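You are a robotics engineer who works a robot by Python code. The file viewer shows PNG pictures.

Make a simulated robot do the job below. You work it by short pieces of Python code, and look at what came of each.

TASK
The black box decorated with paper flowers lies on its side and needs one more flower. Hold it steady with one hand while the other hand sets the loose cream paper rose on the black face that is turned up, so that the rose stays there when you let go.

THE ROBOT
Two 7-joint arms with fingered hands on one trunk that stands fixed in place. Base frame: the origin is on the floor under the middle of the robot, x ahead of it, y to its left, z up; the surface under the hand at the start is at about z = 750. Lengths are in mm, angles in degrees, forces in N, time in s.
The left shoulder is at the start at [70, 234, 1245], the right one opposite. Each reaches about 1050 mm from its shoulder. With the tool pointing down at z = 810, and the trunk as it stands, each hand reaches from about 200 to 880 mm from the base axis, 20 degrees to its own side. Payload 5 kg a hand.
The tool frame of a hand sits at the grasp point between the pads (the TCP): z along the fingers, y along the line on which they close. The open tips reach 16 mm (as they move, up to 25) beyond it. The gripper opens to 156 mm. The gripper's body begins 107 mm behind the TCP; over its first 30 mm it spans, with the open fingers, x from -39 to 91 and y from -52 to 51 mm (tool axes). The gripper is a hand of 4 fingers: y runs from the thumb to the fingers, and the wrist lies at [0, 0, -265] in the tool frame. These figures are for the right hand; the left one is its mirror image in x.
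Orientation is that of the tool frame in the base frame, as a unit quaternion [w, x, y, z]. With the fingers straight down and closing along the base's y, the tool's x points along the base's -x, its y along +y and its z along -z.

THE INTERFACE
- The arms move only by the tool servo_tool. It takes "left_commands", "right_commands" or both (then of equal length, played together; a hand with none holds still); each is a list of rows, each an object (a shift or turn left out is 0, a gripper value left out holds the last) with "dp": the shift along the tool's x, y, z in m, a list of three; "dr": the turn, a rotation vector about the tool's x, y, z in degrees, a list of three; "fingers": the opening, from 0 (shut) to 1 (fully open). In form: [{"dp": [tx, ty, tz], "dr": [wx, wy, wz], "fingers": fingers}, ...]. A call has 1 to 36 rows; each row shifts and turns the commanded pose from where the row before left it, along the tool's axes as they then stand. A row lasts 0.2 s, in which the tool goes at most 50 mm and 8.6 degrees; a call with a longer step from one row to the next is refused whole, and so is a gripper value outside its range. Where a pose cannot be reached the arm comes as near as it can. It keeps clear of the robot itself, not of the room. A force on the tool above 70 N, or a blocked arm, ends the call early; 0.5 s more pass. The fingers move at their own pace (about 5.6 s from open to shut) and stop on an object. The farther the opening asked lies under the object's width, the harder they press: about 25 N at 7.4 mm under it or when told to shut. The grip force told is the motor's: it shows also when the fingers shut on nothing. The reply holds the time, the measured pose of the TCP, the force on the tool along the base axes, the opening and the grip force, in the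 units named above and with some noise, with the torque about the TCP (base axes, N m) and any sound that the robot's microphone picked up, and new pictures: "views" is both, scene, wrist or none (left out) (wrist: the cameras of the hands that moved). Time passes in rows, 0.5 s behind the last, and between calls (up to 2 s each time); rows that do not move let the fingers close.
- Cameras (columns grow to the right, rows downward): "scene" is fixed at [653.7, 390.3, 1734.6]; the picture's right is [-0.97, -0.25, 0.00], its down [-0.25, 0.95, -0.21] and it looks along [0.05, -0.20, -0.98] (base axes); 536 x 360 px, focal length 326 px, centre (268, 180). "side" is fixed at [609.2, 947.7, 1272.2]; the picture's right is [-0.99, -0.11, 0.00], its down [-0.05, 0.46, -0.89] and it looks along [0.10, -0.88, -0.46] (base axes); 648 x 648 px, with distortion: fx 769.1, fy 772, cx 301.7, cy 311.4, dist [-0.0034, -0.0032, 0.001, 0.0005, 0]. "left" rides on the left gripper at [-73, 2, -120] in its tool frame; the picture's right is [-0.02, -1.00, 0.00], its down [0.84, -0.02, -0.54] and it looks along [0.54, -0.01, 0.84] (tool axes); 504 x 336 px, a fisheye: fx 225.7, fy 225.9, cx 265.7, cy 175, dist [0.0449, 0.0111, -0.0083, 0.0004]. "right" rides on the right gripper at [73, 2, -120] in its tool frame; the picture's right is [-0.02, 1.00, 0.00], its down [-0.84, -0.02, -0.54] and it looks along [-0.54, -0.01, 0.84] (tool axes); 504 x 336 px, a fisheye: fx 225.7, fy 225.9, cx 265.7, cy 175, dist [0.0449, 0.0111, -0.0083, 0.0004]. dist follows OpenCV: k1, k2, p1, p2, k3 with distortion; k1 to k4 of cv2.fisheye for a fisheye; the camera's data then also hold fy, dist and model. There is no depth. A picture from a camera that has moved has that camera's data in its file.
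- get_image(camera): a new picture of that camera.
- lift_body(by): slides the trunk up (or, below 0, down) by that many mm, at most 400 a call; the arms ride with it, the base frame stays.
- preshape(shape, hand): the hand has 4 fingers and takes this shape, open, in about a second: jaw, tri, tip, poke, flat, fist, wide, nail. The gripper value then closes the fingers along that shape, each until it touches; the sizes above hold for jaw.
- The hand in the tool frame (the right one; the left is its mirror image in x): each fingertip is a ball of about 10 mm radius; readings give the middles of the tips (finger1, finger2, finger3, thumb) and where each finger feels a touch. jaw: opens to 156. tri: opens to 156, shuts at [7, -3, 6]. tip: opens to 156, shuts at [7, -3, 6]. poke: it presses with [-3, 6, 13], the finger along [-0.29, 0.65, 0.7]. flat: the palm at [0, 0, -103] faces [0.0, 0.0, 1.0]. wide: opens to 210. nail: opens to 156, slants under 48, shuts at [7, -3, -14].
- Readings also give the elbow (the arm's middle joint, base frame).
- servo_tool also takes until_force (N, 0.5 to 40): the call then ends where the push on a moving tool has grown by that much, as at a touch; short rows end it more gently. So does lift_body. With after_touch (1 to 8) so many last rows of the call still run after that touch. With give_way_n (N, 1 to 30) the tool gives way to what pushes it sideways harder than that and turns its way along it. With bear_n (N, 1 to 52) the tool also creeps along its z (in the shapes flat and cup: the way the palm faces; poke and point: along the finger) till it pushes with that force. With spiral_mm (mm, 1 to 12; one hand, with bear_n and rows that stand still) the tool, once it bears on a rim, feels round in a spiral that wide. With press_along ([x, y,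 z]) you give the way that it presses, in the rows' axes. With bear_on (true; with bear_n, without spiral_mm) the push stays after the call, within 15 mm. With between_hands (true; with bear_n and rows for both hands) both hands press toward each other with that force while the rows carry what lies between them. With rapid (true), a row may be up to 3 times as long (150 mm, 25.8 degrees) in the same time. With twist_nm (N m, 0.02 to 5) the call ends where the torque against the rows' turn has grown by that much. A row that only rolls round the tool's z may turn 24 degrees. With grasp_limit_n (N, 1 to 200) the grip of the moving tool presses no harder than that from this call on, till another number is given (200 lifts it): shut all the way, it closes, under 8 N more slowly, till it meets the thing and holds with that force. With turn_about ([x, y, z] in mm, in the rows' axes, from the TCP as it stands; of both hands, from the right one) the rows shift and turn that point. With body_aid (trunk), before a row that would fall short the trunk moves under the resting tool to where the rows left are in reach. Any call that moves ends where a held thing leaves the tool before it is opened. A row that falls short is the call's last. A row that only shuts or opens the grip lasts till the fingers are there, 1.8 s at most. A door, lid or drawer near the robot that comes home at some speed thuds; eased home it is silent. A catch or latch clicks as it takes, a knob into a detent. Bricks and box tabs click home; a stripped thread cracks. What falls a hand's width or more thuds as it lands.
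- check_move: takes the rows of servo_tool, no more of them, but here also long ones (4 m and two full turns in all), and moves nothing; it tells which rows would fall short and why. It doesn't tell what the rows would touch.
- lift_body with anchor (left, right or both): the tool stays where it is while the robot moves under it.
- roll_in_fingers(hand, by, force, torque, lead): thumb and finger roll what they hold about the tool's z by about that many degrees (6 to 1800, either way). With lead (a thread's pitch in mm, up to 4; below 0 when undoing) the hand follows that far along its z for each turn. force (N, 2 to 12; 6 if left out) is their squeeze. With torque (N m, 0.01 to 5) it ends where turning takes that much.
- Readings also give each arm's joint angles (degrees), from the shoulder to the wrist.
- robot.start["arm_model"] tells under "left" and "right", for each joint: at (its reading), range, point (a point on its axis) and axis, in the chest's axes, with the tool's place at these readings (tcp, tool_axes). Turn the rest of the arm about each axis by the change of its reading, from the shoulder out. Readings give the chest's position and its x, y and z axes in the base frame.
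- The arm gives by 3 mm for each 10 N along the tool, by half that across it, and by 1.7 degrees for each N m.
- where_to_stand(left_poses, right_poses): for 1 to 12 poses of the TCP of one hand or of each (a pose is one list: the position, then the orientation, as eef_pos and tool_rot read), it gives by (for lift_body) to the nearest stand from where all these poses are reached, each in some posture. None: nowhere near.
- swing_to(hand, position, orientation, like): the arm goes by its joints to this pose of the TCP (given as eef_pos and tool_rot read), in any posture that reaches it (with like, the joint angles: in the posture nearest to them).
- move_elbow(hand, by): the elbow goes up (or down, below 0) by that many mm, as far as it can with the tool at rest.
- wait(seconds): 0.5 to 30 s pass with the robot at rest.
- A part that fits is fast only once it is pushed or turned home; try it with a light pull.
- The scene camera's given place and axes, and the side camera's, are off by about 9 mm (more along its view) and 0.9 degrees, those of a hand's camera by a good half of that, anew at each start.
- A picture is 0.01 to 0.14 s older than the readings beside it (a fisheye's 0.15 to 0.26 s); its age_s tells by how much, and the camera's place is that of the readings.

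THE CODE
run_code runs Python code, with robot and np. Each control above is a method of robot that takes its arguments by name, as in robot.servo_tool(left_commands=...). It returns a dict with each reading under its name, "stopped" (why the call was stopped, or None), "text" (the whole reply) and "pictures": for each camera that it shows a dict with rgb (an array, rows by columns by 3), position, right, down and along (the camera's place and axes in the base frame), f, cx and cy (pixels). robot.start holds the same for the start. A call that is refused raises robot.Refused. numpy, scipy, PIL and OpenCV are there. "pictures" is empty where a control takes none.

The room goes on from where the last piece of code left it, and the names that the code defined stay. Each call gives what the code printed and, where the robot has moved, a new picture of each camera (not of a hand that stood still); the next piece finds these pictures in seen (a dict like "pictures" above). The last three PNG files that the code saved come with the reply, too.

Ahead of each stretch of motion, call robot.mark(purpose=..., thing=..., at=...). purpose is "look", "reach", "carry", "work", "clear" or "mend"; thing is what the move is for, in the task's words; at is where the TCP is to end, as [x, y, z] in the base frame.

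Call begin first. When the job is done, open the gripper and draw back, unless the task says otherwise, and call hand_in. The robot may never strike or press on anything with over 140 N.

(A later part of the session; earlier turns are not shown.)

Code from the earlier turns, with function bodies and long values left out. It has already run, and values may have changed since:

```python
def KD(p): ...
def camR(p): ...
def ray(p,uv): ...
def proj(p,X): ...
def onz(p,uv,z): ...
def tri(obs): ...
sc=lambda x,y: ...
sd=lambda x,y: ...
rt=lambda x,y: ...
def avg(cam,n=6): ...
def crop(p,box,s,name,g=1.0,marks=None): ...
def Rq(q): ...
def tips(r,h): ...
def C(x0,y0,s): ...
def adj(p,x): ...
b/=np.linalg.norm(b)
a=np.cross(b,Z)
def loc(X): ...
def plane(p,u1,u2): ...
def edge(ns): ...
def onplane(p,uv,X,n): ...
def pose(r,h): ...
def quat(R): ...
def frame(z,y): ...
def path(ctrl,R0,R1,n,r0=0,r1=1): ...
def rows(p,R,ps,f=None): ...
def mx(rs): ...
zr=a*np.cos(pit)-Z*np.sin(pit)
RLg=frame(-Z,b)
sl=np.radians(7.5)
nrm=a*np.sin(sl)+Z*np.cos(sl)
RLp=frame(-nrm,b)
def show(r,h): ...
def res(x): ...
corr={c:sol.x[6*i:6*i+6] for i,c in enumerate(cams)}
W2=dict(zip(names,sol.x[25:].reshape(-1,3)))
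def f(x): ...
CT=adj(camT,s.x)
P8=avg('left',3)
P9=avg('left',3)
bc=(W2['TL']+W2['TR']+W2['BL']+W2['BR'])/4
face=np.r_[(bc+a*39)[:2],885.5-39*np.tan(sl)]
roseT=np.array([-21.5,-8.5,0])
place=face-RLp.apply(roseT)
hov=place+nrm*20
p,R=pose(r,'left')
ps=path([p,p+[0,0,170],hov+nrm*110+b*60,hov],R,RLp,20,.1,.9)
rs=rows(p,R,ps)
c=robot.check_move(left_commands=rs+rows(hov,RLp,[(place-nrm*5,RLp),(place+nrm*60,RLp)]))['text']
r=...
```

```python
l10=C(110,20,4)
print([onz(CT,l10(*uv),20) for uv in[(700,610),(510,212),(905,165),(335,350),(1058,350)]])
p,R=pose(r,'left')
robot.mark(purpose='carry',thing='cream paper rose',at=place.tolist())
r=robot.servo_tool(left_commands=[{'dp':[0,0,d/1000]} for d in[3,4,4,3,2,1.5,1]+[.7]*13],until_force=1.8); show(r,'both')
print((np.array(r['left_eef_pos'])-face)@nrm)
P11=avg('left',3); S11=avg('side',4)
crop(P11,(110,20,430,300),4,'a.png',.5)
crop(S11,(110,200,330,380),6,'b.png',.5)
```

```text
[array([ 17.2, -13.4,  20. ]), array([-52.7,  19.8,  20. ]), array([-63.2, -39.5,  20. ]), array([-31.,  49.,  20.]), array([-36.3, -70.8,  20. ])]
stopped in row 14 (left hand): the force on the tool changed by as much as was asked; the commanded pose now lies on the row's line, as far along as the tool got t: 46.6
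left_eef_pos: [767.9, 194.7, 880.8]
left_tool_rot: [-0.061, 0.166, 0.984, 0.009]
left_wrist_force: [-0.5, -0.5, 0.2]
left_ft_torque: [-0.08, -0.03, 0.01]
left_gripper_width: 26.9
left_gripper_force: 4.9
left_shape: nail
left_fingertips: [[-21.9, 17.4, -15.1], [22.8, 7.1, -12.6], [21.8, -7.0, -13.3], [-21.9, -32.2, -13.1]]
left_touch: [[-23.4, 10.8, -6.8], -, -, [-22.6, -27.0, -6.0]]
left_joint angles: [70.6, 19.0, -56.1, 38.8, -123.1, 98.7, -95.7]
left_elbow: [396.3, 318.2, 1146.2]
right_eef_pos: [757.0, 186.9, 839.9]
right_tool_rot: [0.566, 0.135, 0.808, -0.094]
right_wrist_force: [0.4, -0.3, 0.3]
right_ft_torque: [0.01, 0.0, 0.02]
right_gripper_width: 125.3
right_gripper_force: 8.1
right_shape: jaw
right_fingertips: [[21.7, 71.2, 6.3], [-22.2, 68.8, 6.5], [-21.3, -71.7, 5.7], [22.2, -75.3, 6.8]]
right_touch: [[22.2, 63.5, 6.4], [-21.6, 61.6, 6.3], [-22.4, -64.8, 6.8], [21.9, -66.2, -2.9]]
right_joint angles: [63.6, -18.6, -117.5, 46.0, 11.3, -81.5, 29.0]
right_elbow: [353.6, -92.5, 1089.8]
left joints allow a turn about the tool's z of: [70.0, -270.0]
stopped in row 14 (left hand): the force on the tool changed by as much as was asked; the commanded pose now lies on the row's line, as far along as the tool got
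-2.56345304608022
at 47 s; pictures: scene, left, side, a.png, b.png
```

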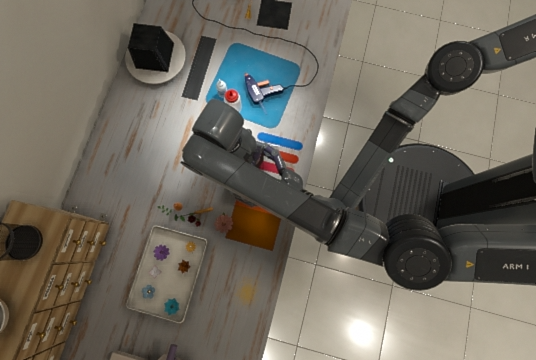

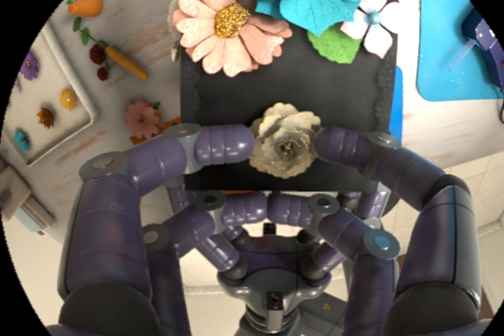

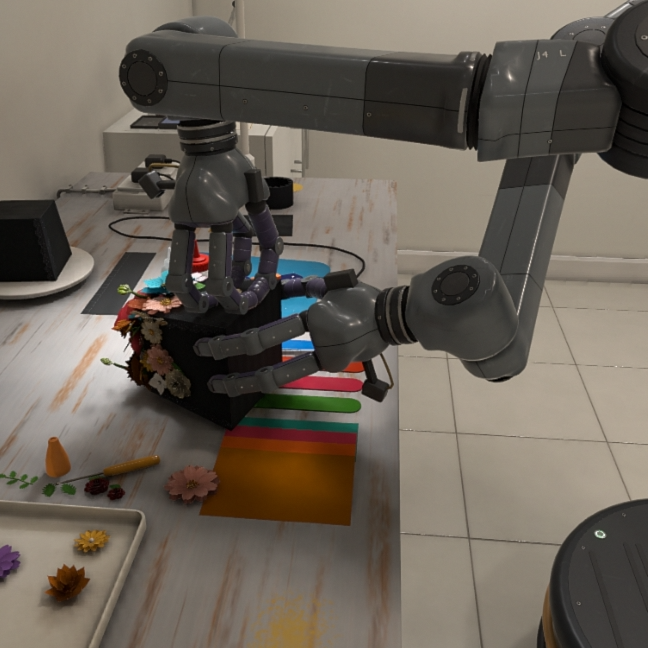

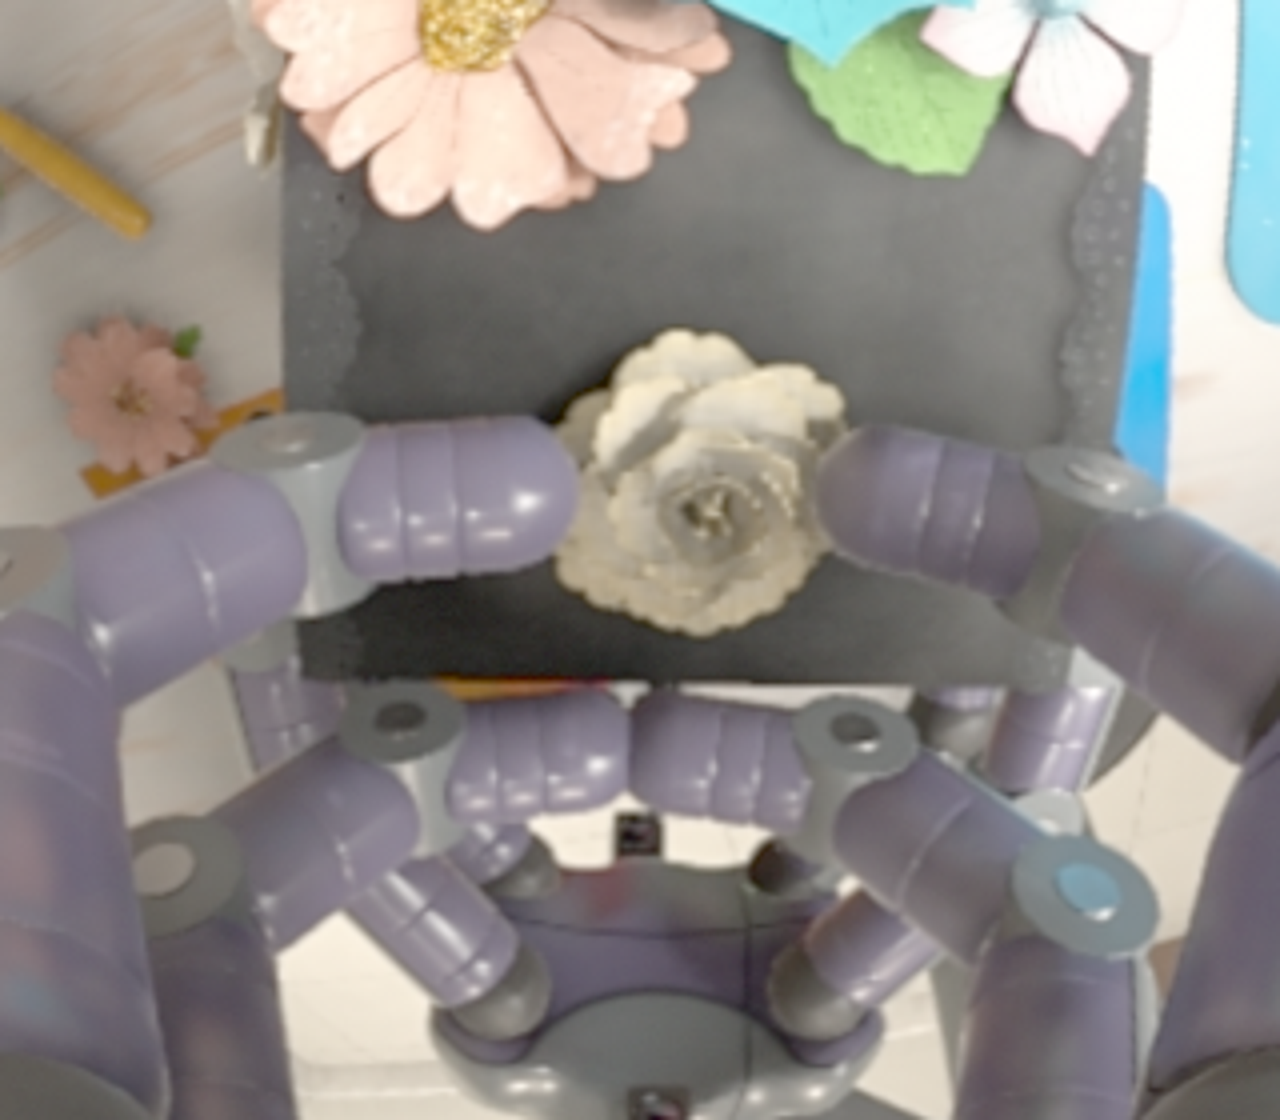

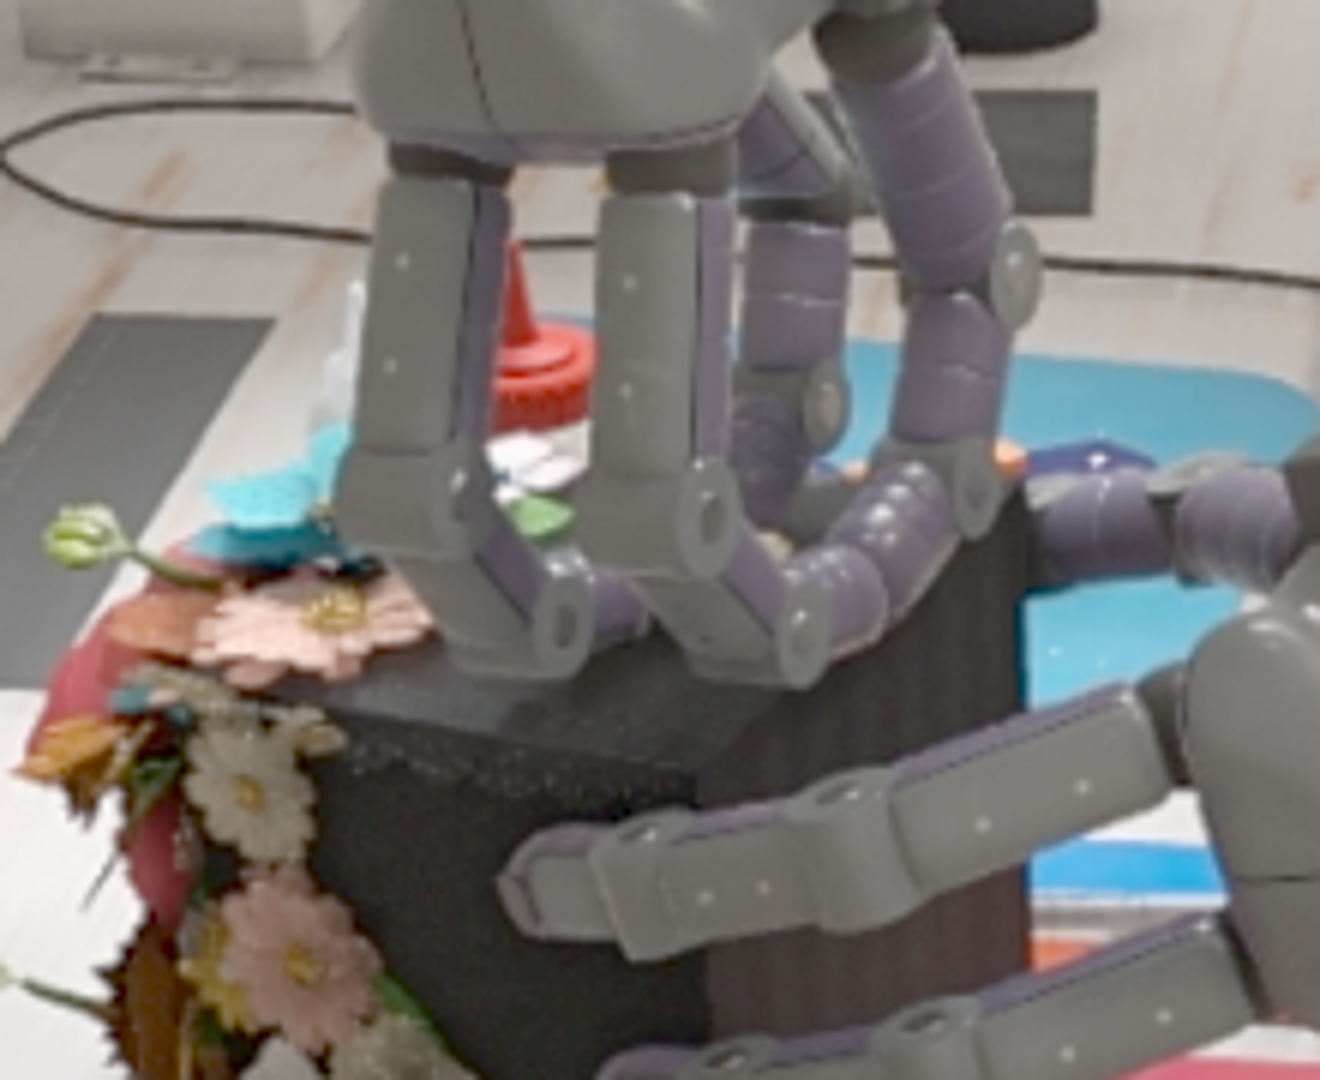

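```python
p,R=pose(r,'left')
robot.mark(purpose='clear',thing='cream paper rose',at=(p+R.apply([0,-6.5,-3])).tolist())
r=robot.servo_tool(left_commands=[{'fingers':48/156},{'dp':[0,-.002,-.0005]},{'dp':[0,-.0025,-.001]},{'dp':[0,-.002,-.0015]}]); show(r,'both')
P12=avg('left',3)
crop(P12,(110,20,430,300),4,'a.png',.5)
```

```text
None t: 49.3
left_eef_pos: [767.6, 186.7, 891.7]
left_tool_rot: [-0.056, 0.164, 0.985, 0.003]
left_wrist_force: [3.7, 3.1, 12.2]
left_ft_torque: [-0.44, -0.14, 0.13]
left_gripper_width: 49.2
left_gripper_force: 0.1
left_shape: nail
left_fingertips: [[-22.3, 32.3, -14.1], [22.1, 33.5, -13.7], [21.4, -33.0, -13.8], [-21.7, -41.5, -2.0]]
left_touch: [-, -, -, [-17.2, -39.8, 8.7]]
left_joint angles: [70.7, 19.4, -55.6, 40.0, -122.5, 99.2, -94.7]
left_elbow: [398.0, 324.8, 1152.0]
right_eef_pos: [756.5, 186.5, 840.1]
right_tool_rot: [0.567, 0.137, 0.807, -0.094]
right_wrist_force: [-0.6, -2.1, 0.2]
right_ft_torque: [0.0, 0.03, -0.07]
right_gripper_width: 125.3
right_gripper_force: 7.9
right_shape: jaw
right_fingertips: [[22.4, 69.9, 6.3], [-22.2, 68.8, 6.5], [-21.7, -71.5, 5.8], [22.2, -75.3, 6.8]]
right_touch: [[22.6, 63.1, 6.1], [-22.1, 62.4, 5.4], [-22.7, -64.2, 5.6], [22.3, -68.2, -2.3]]
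right_joint angles: [63.6, -18.5, -117.5, 46.1, 11.3, -81.5, 29.1]
right_elbow: [353.7, -94.4, 1087.4]
left joints allow a turn about the tool's z of: [80.0, -270.0]
at 49 s; pictures: scene, left, side, a.png
```

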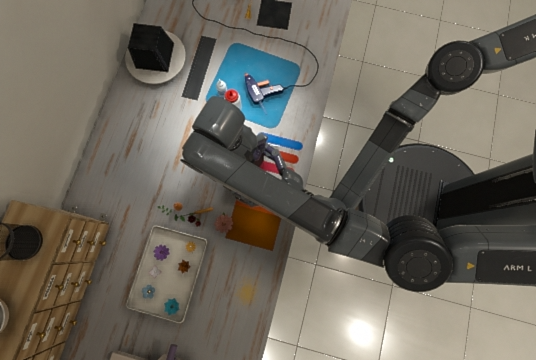

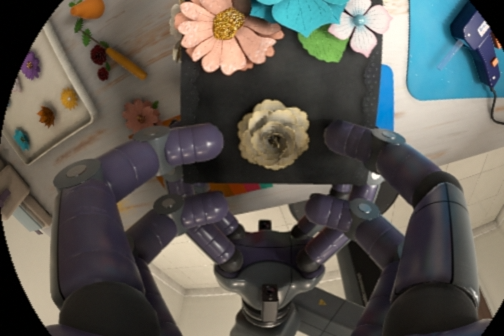

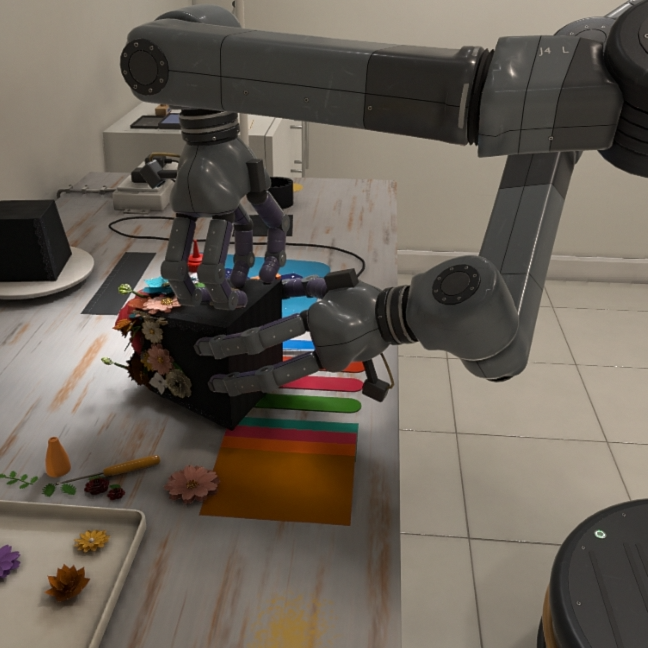

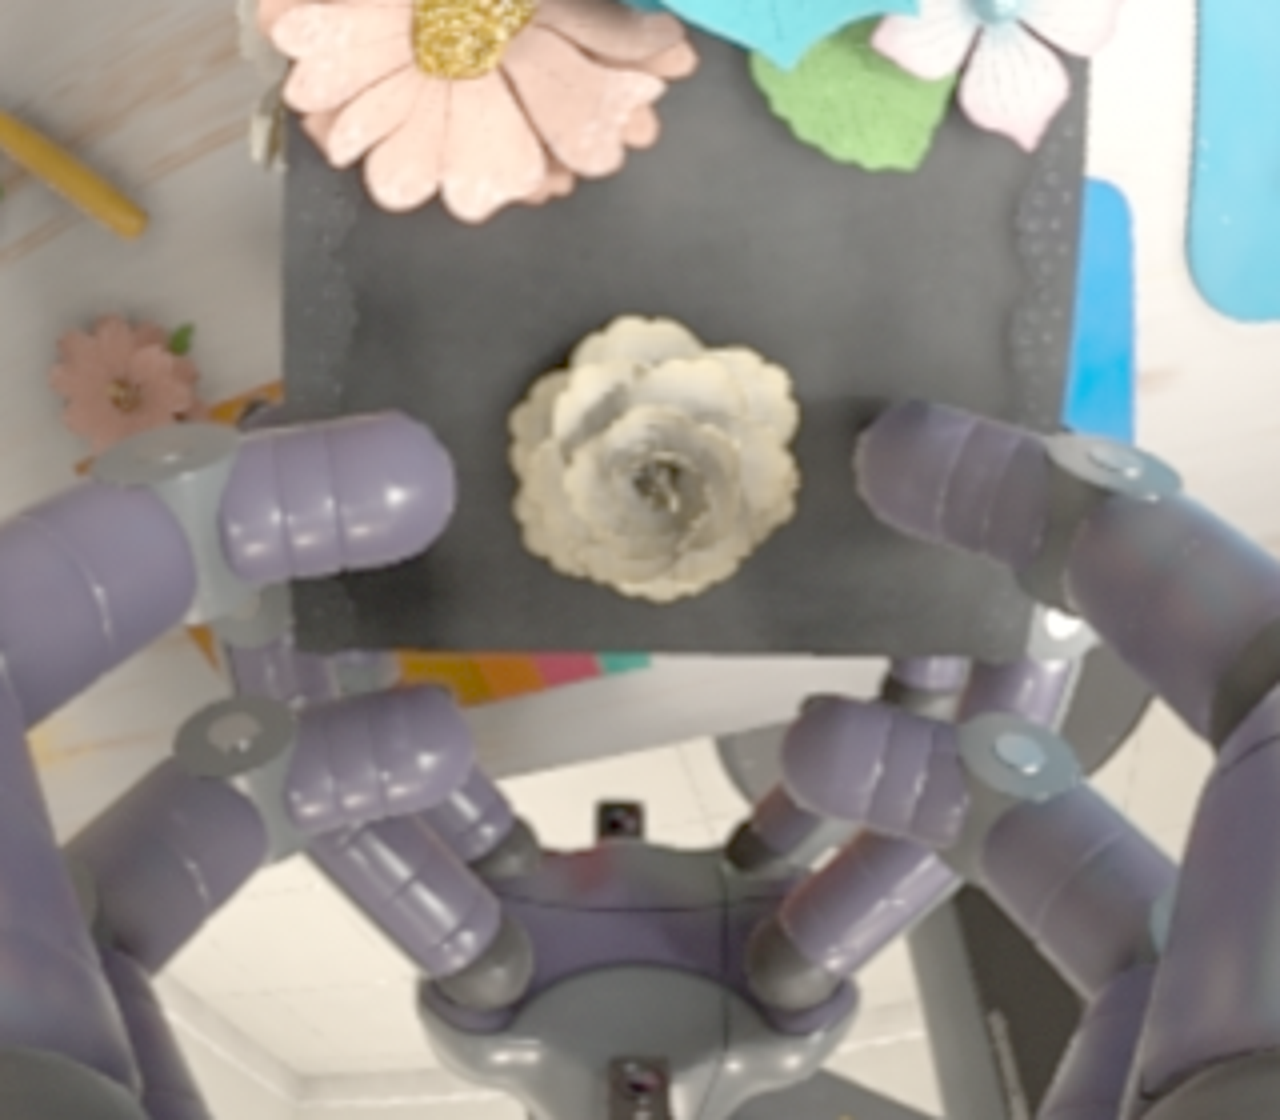

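```python
p,R=pose(r,'left'); e=np.array([735,350,1030.])
rs=rows(p,R,path([p,p+[3,0,130],e],R,RLg,13,.3,1)); print(mx(rs))
robot.mark(purpose='clear',thing='cream paper rose',at=e.tolist())
r=robot.servo_tool(left_commands=rs); show(r,'both')
S13=avg('side',4)
crop(S13,(90,230,330,460),5,'a.png',.6,proj(adj(S13,corr['side']),[W2[n] for n in('TL','TR','BL','BR')]))
```

```text
(np.float64(29.455762243868428), np.float64(1.1074188162634901))
None t: 52.3
left_eef_pos: [736.4, 348.8, 1025.4]
left_tool_rot: [-0.008, 0.169, 0.986, 0.008]
left_wrist_force: [-0.1, 0.3, 0.1]
left_ft_torque: [0.03, 0.05, -0.02]
left_gripper_width: 48.7
left_gripper_force: 0.0
left_shape: nail
left_fingertips: [[-22.3, 32.3, -14.1], [22.1, 33.5, -13.7], [21.4, -33.0, -13.8], [-22.3, -34.1, -14.2]]
left_joint angles: [73.1, 42.0, -50.7, 59.8, -116.7, 107.4, -100.1]
left_elbow: [343.0, 451.1, 1185.5]
right_eef_pos: [757.0, 187.1, 840.0]
right_tool_rot: [0.565, 0.136, 0.808, -0.096]
right_wrist_force: [-0.4, -0.2, -0.2]
right_ft_torque: [0.02, 0.02, -0.02]
right_gripper_width: 125.3
right_gripper_force: 8.1
right_shape: jaw
right_fingertips: [[22.4, 69.9, 6.3], [-22.2, 68.8, 6.5], [-21.7, -71.5, 5.8], [22.2, -75.3, 6.8]]
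right_touch: [[22.1, 63.4, 5.5], [-22.3, 61.8, 5.8], [-21.7, -64.8, 6.1], [21.4, -68.3, -3.3]]
right_joint angles: [63.6, -18.6, -117.5, 46.0, 11.3, -81.5, 29.0]
right_elbow: [352.3, -92.6, 1087.2]
left joints allow a turn about the tool's z of: [70.0, -270.0]
at 52 s; pictures: scene, left, side, a.png
```

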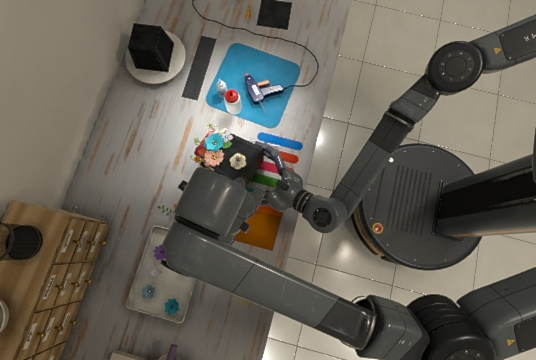

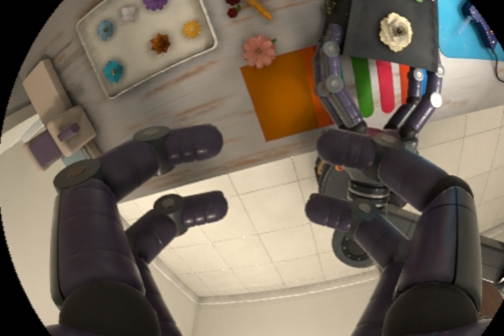

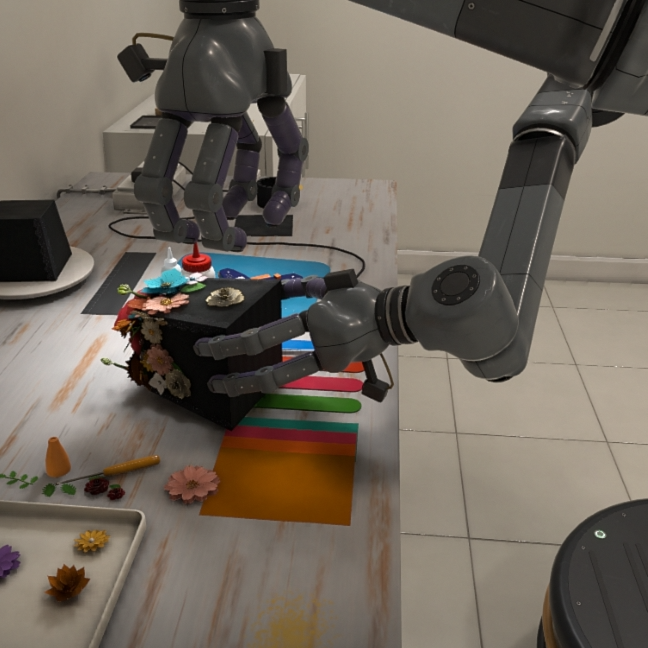

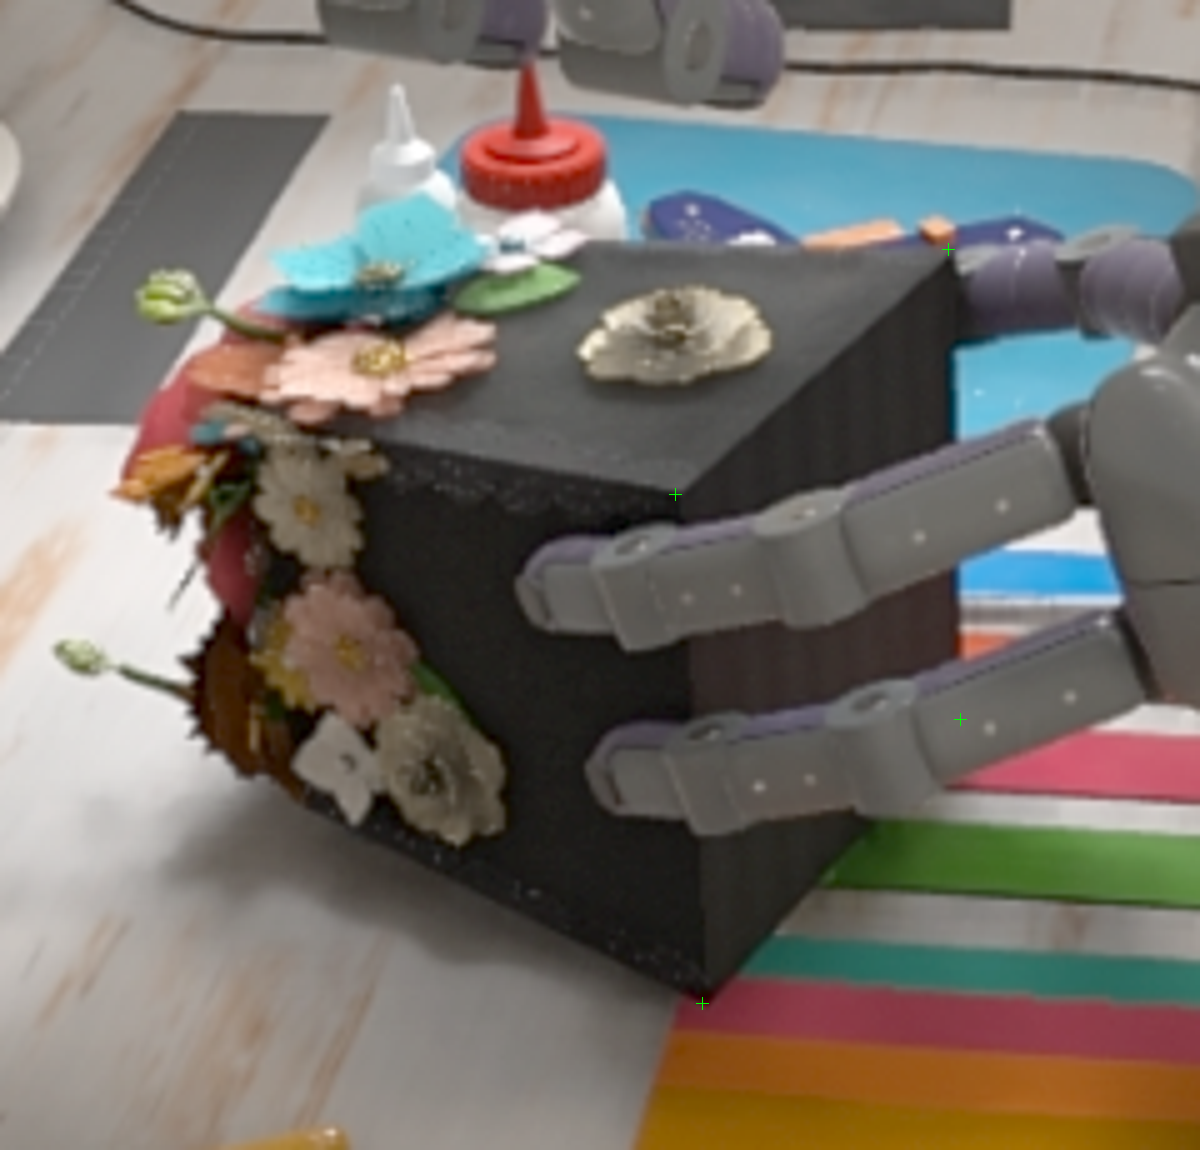

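```python
p,R=pose(r,'right'); e=p-zr*150
rs=[{'fingers':1}]+rows(p,R,path([p,e],R,R,10))
c=robot.check_move(right_commands=rs)['text']; print(c)
if 'every row is in reach' in c:
    robot.mark(purpose='clear',thing='black box',at=e.tolist())
    r=robot.servo_tool(right_commands=rs); show(r,'both')
    S14=avg('side',4); C14=avg('scene',4)
    crop(S14,(90,230,330,460),5,'a.png',.6,proj(adj(S14,corr['side']),[W2[n] for n in('TL','TR','BL','BR')]))
    crop(C14,(120,0,380,360),3,'b.png',.7)
```

```text
every row is in reach
right fingertips at the last pose, as now bent (base frame): [[646.0, 299.0, 868.0], [661.0, 293.0, 909.0], [614.0, 160.0, 909.0], [600.0, 162.0, 868.0]]
None t: 55.9
left_eef_pos: [736.4, 348.6, 1025.3]
left_tool_rot: [-0.008, 0.168, 0.986, 0.008]
left_wrist_force: [-0.5, 0.0, -0.2]
left_ft_torque: [0.0, 0.0, 0.01]
left_gripper_width: 48.7
left_gripper_force: 0.0
left_shape: nail
left_fingertips: [[-22.3, 32.3, -14.1], [22.1, 33.5, -13.7], [21.4, -33.0, -13.8], [-22.3, -34.1, -14.2]]
left_joint angles: [73.2, 42.0, -50.7, 59.7, -116.7, 107.5, -100.1]
left_elbow: [341.9, 449.9, 1185.8]
right_eef_pos: [624.1, 232.6, 890.4]
right_tool_rot: [0.567, 0.135, 0.807, -0.095]
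right_wrist_force: [-0.1, -0.4, -0.2]
right_ft_torque: [-0.02, -0.04, 0.0]
right_gripper_width: 155.9
right_gripper_force: 0.2
right_shape: jaw
right_fingertips: [[22.0, 87.6, 7.5], [-21.3, 87.3, 6.9], [-22.0, -87.6, 6.1], [22.8, -88.3, 6.1]]
right_joint angles: [64.6, -17.4, -113.5, 68.5, 9.6, -102.7, 29.5]
right_elbow: [360.0, -99.3, 1092.8]
right joints allow a turn about the tool's z of: [110.0, -100.0]
at 56 s; pictures: scene, right, side, a.png, b.png
```

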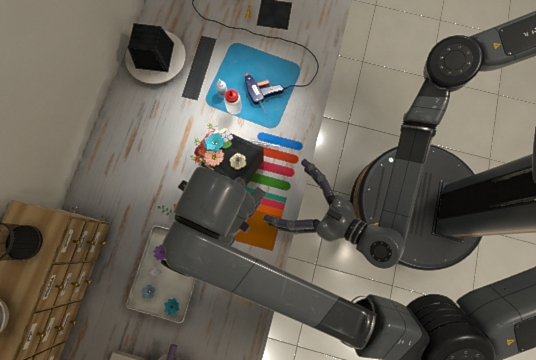

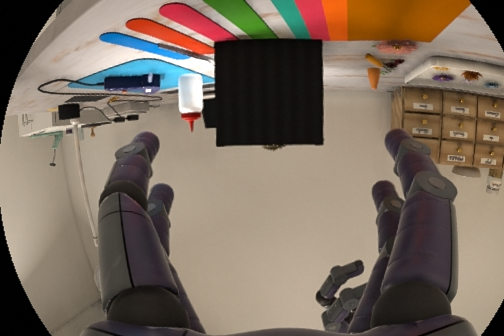

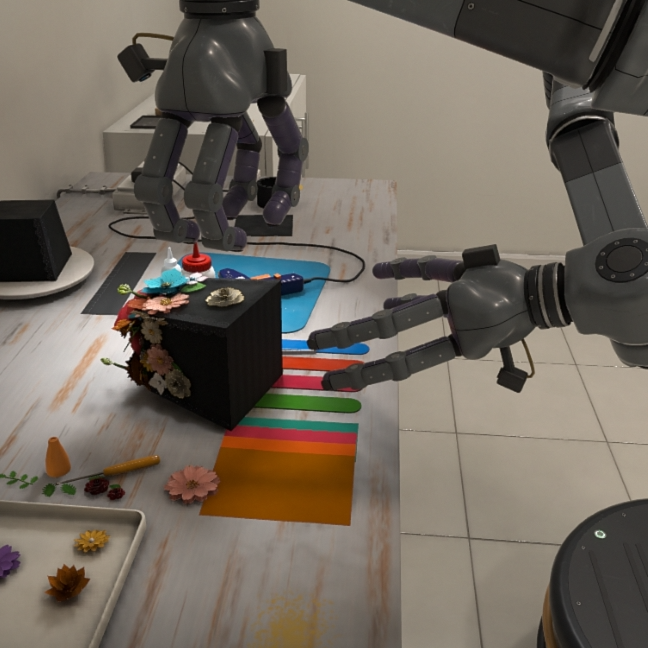

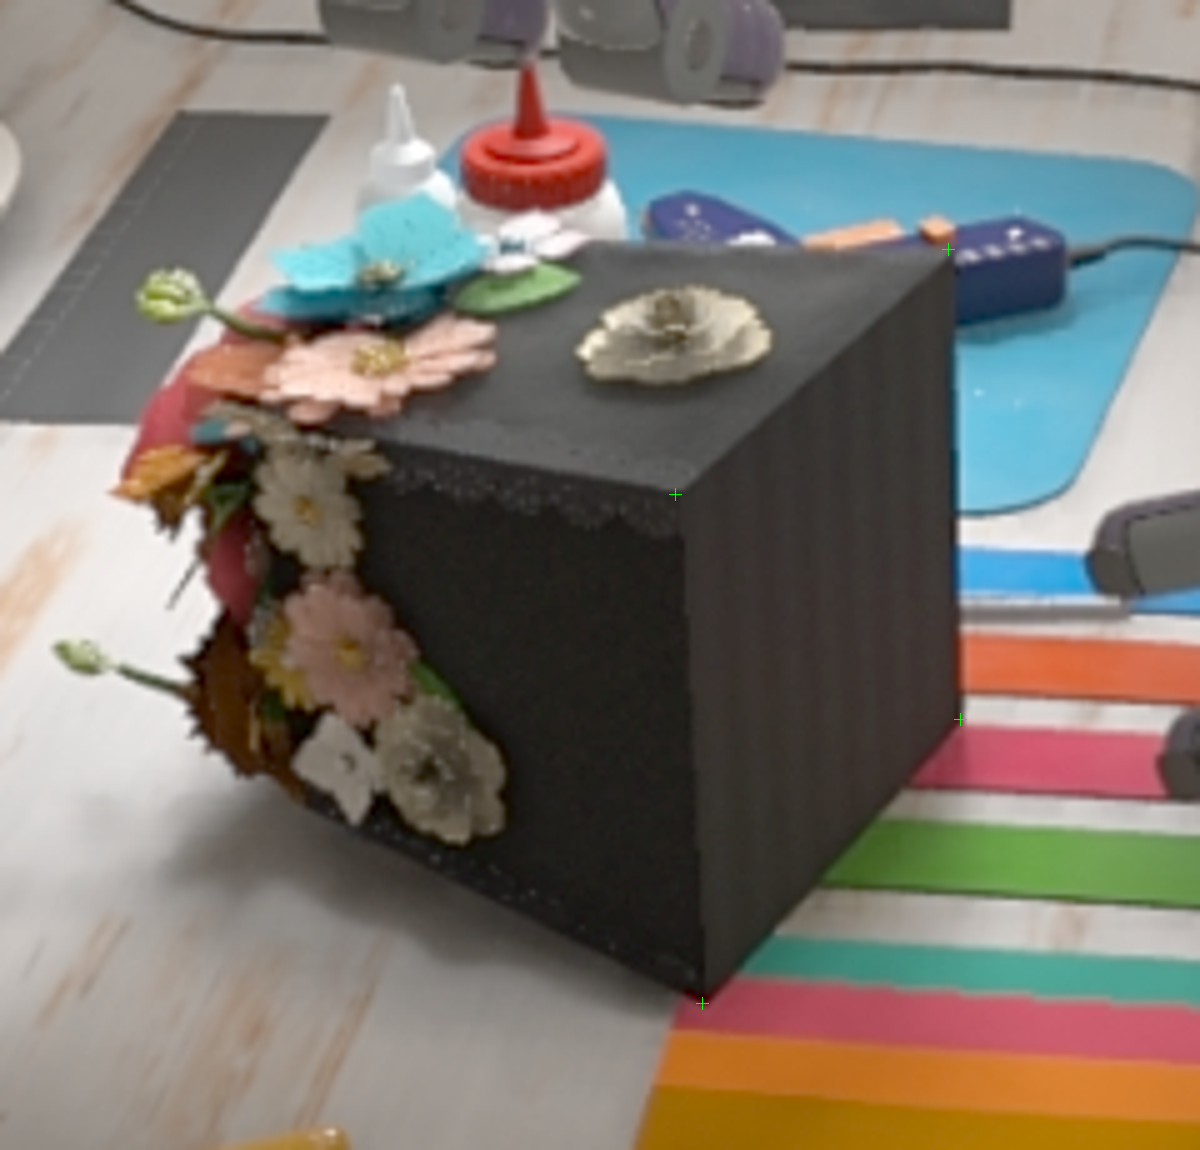

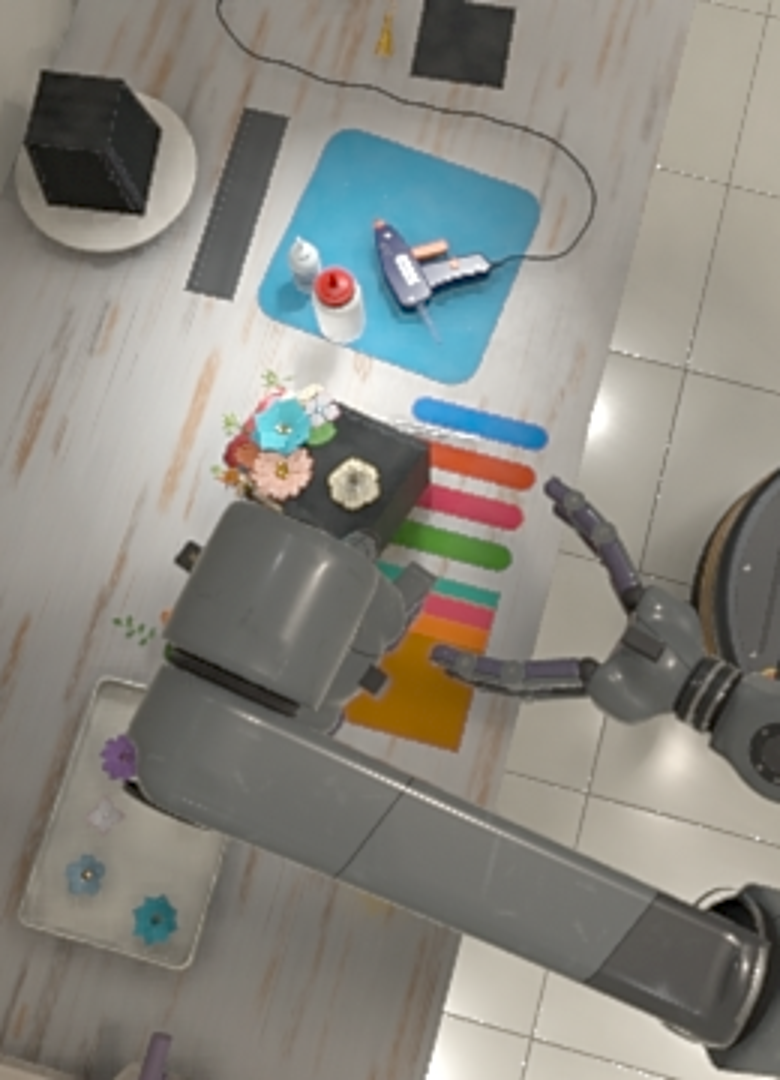

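Request:
hand_in()

```text
Handed in.
```

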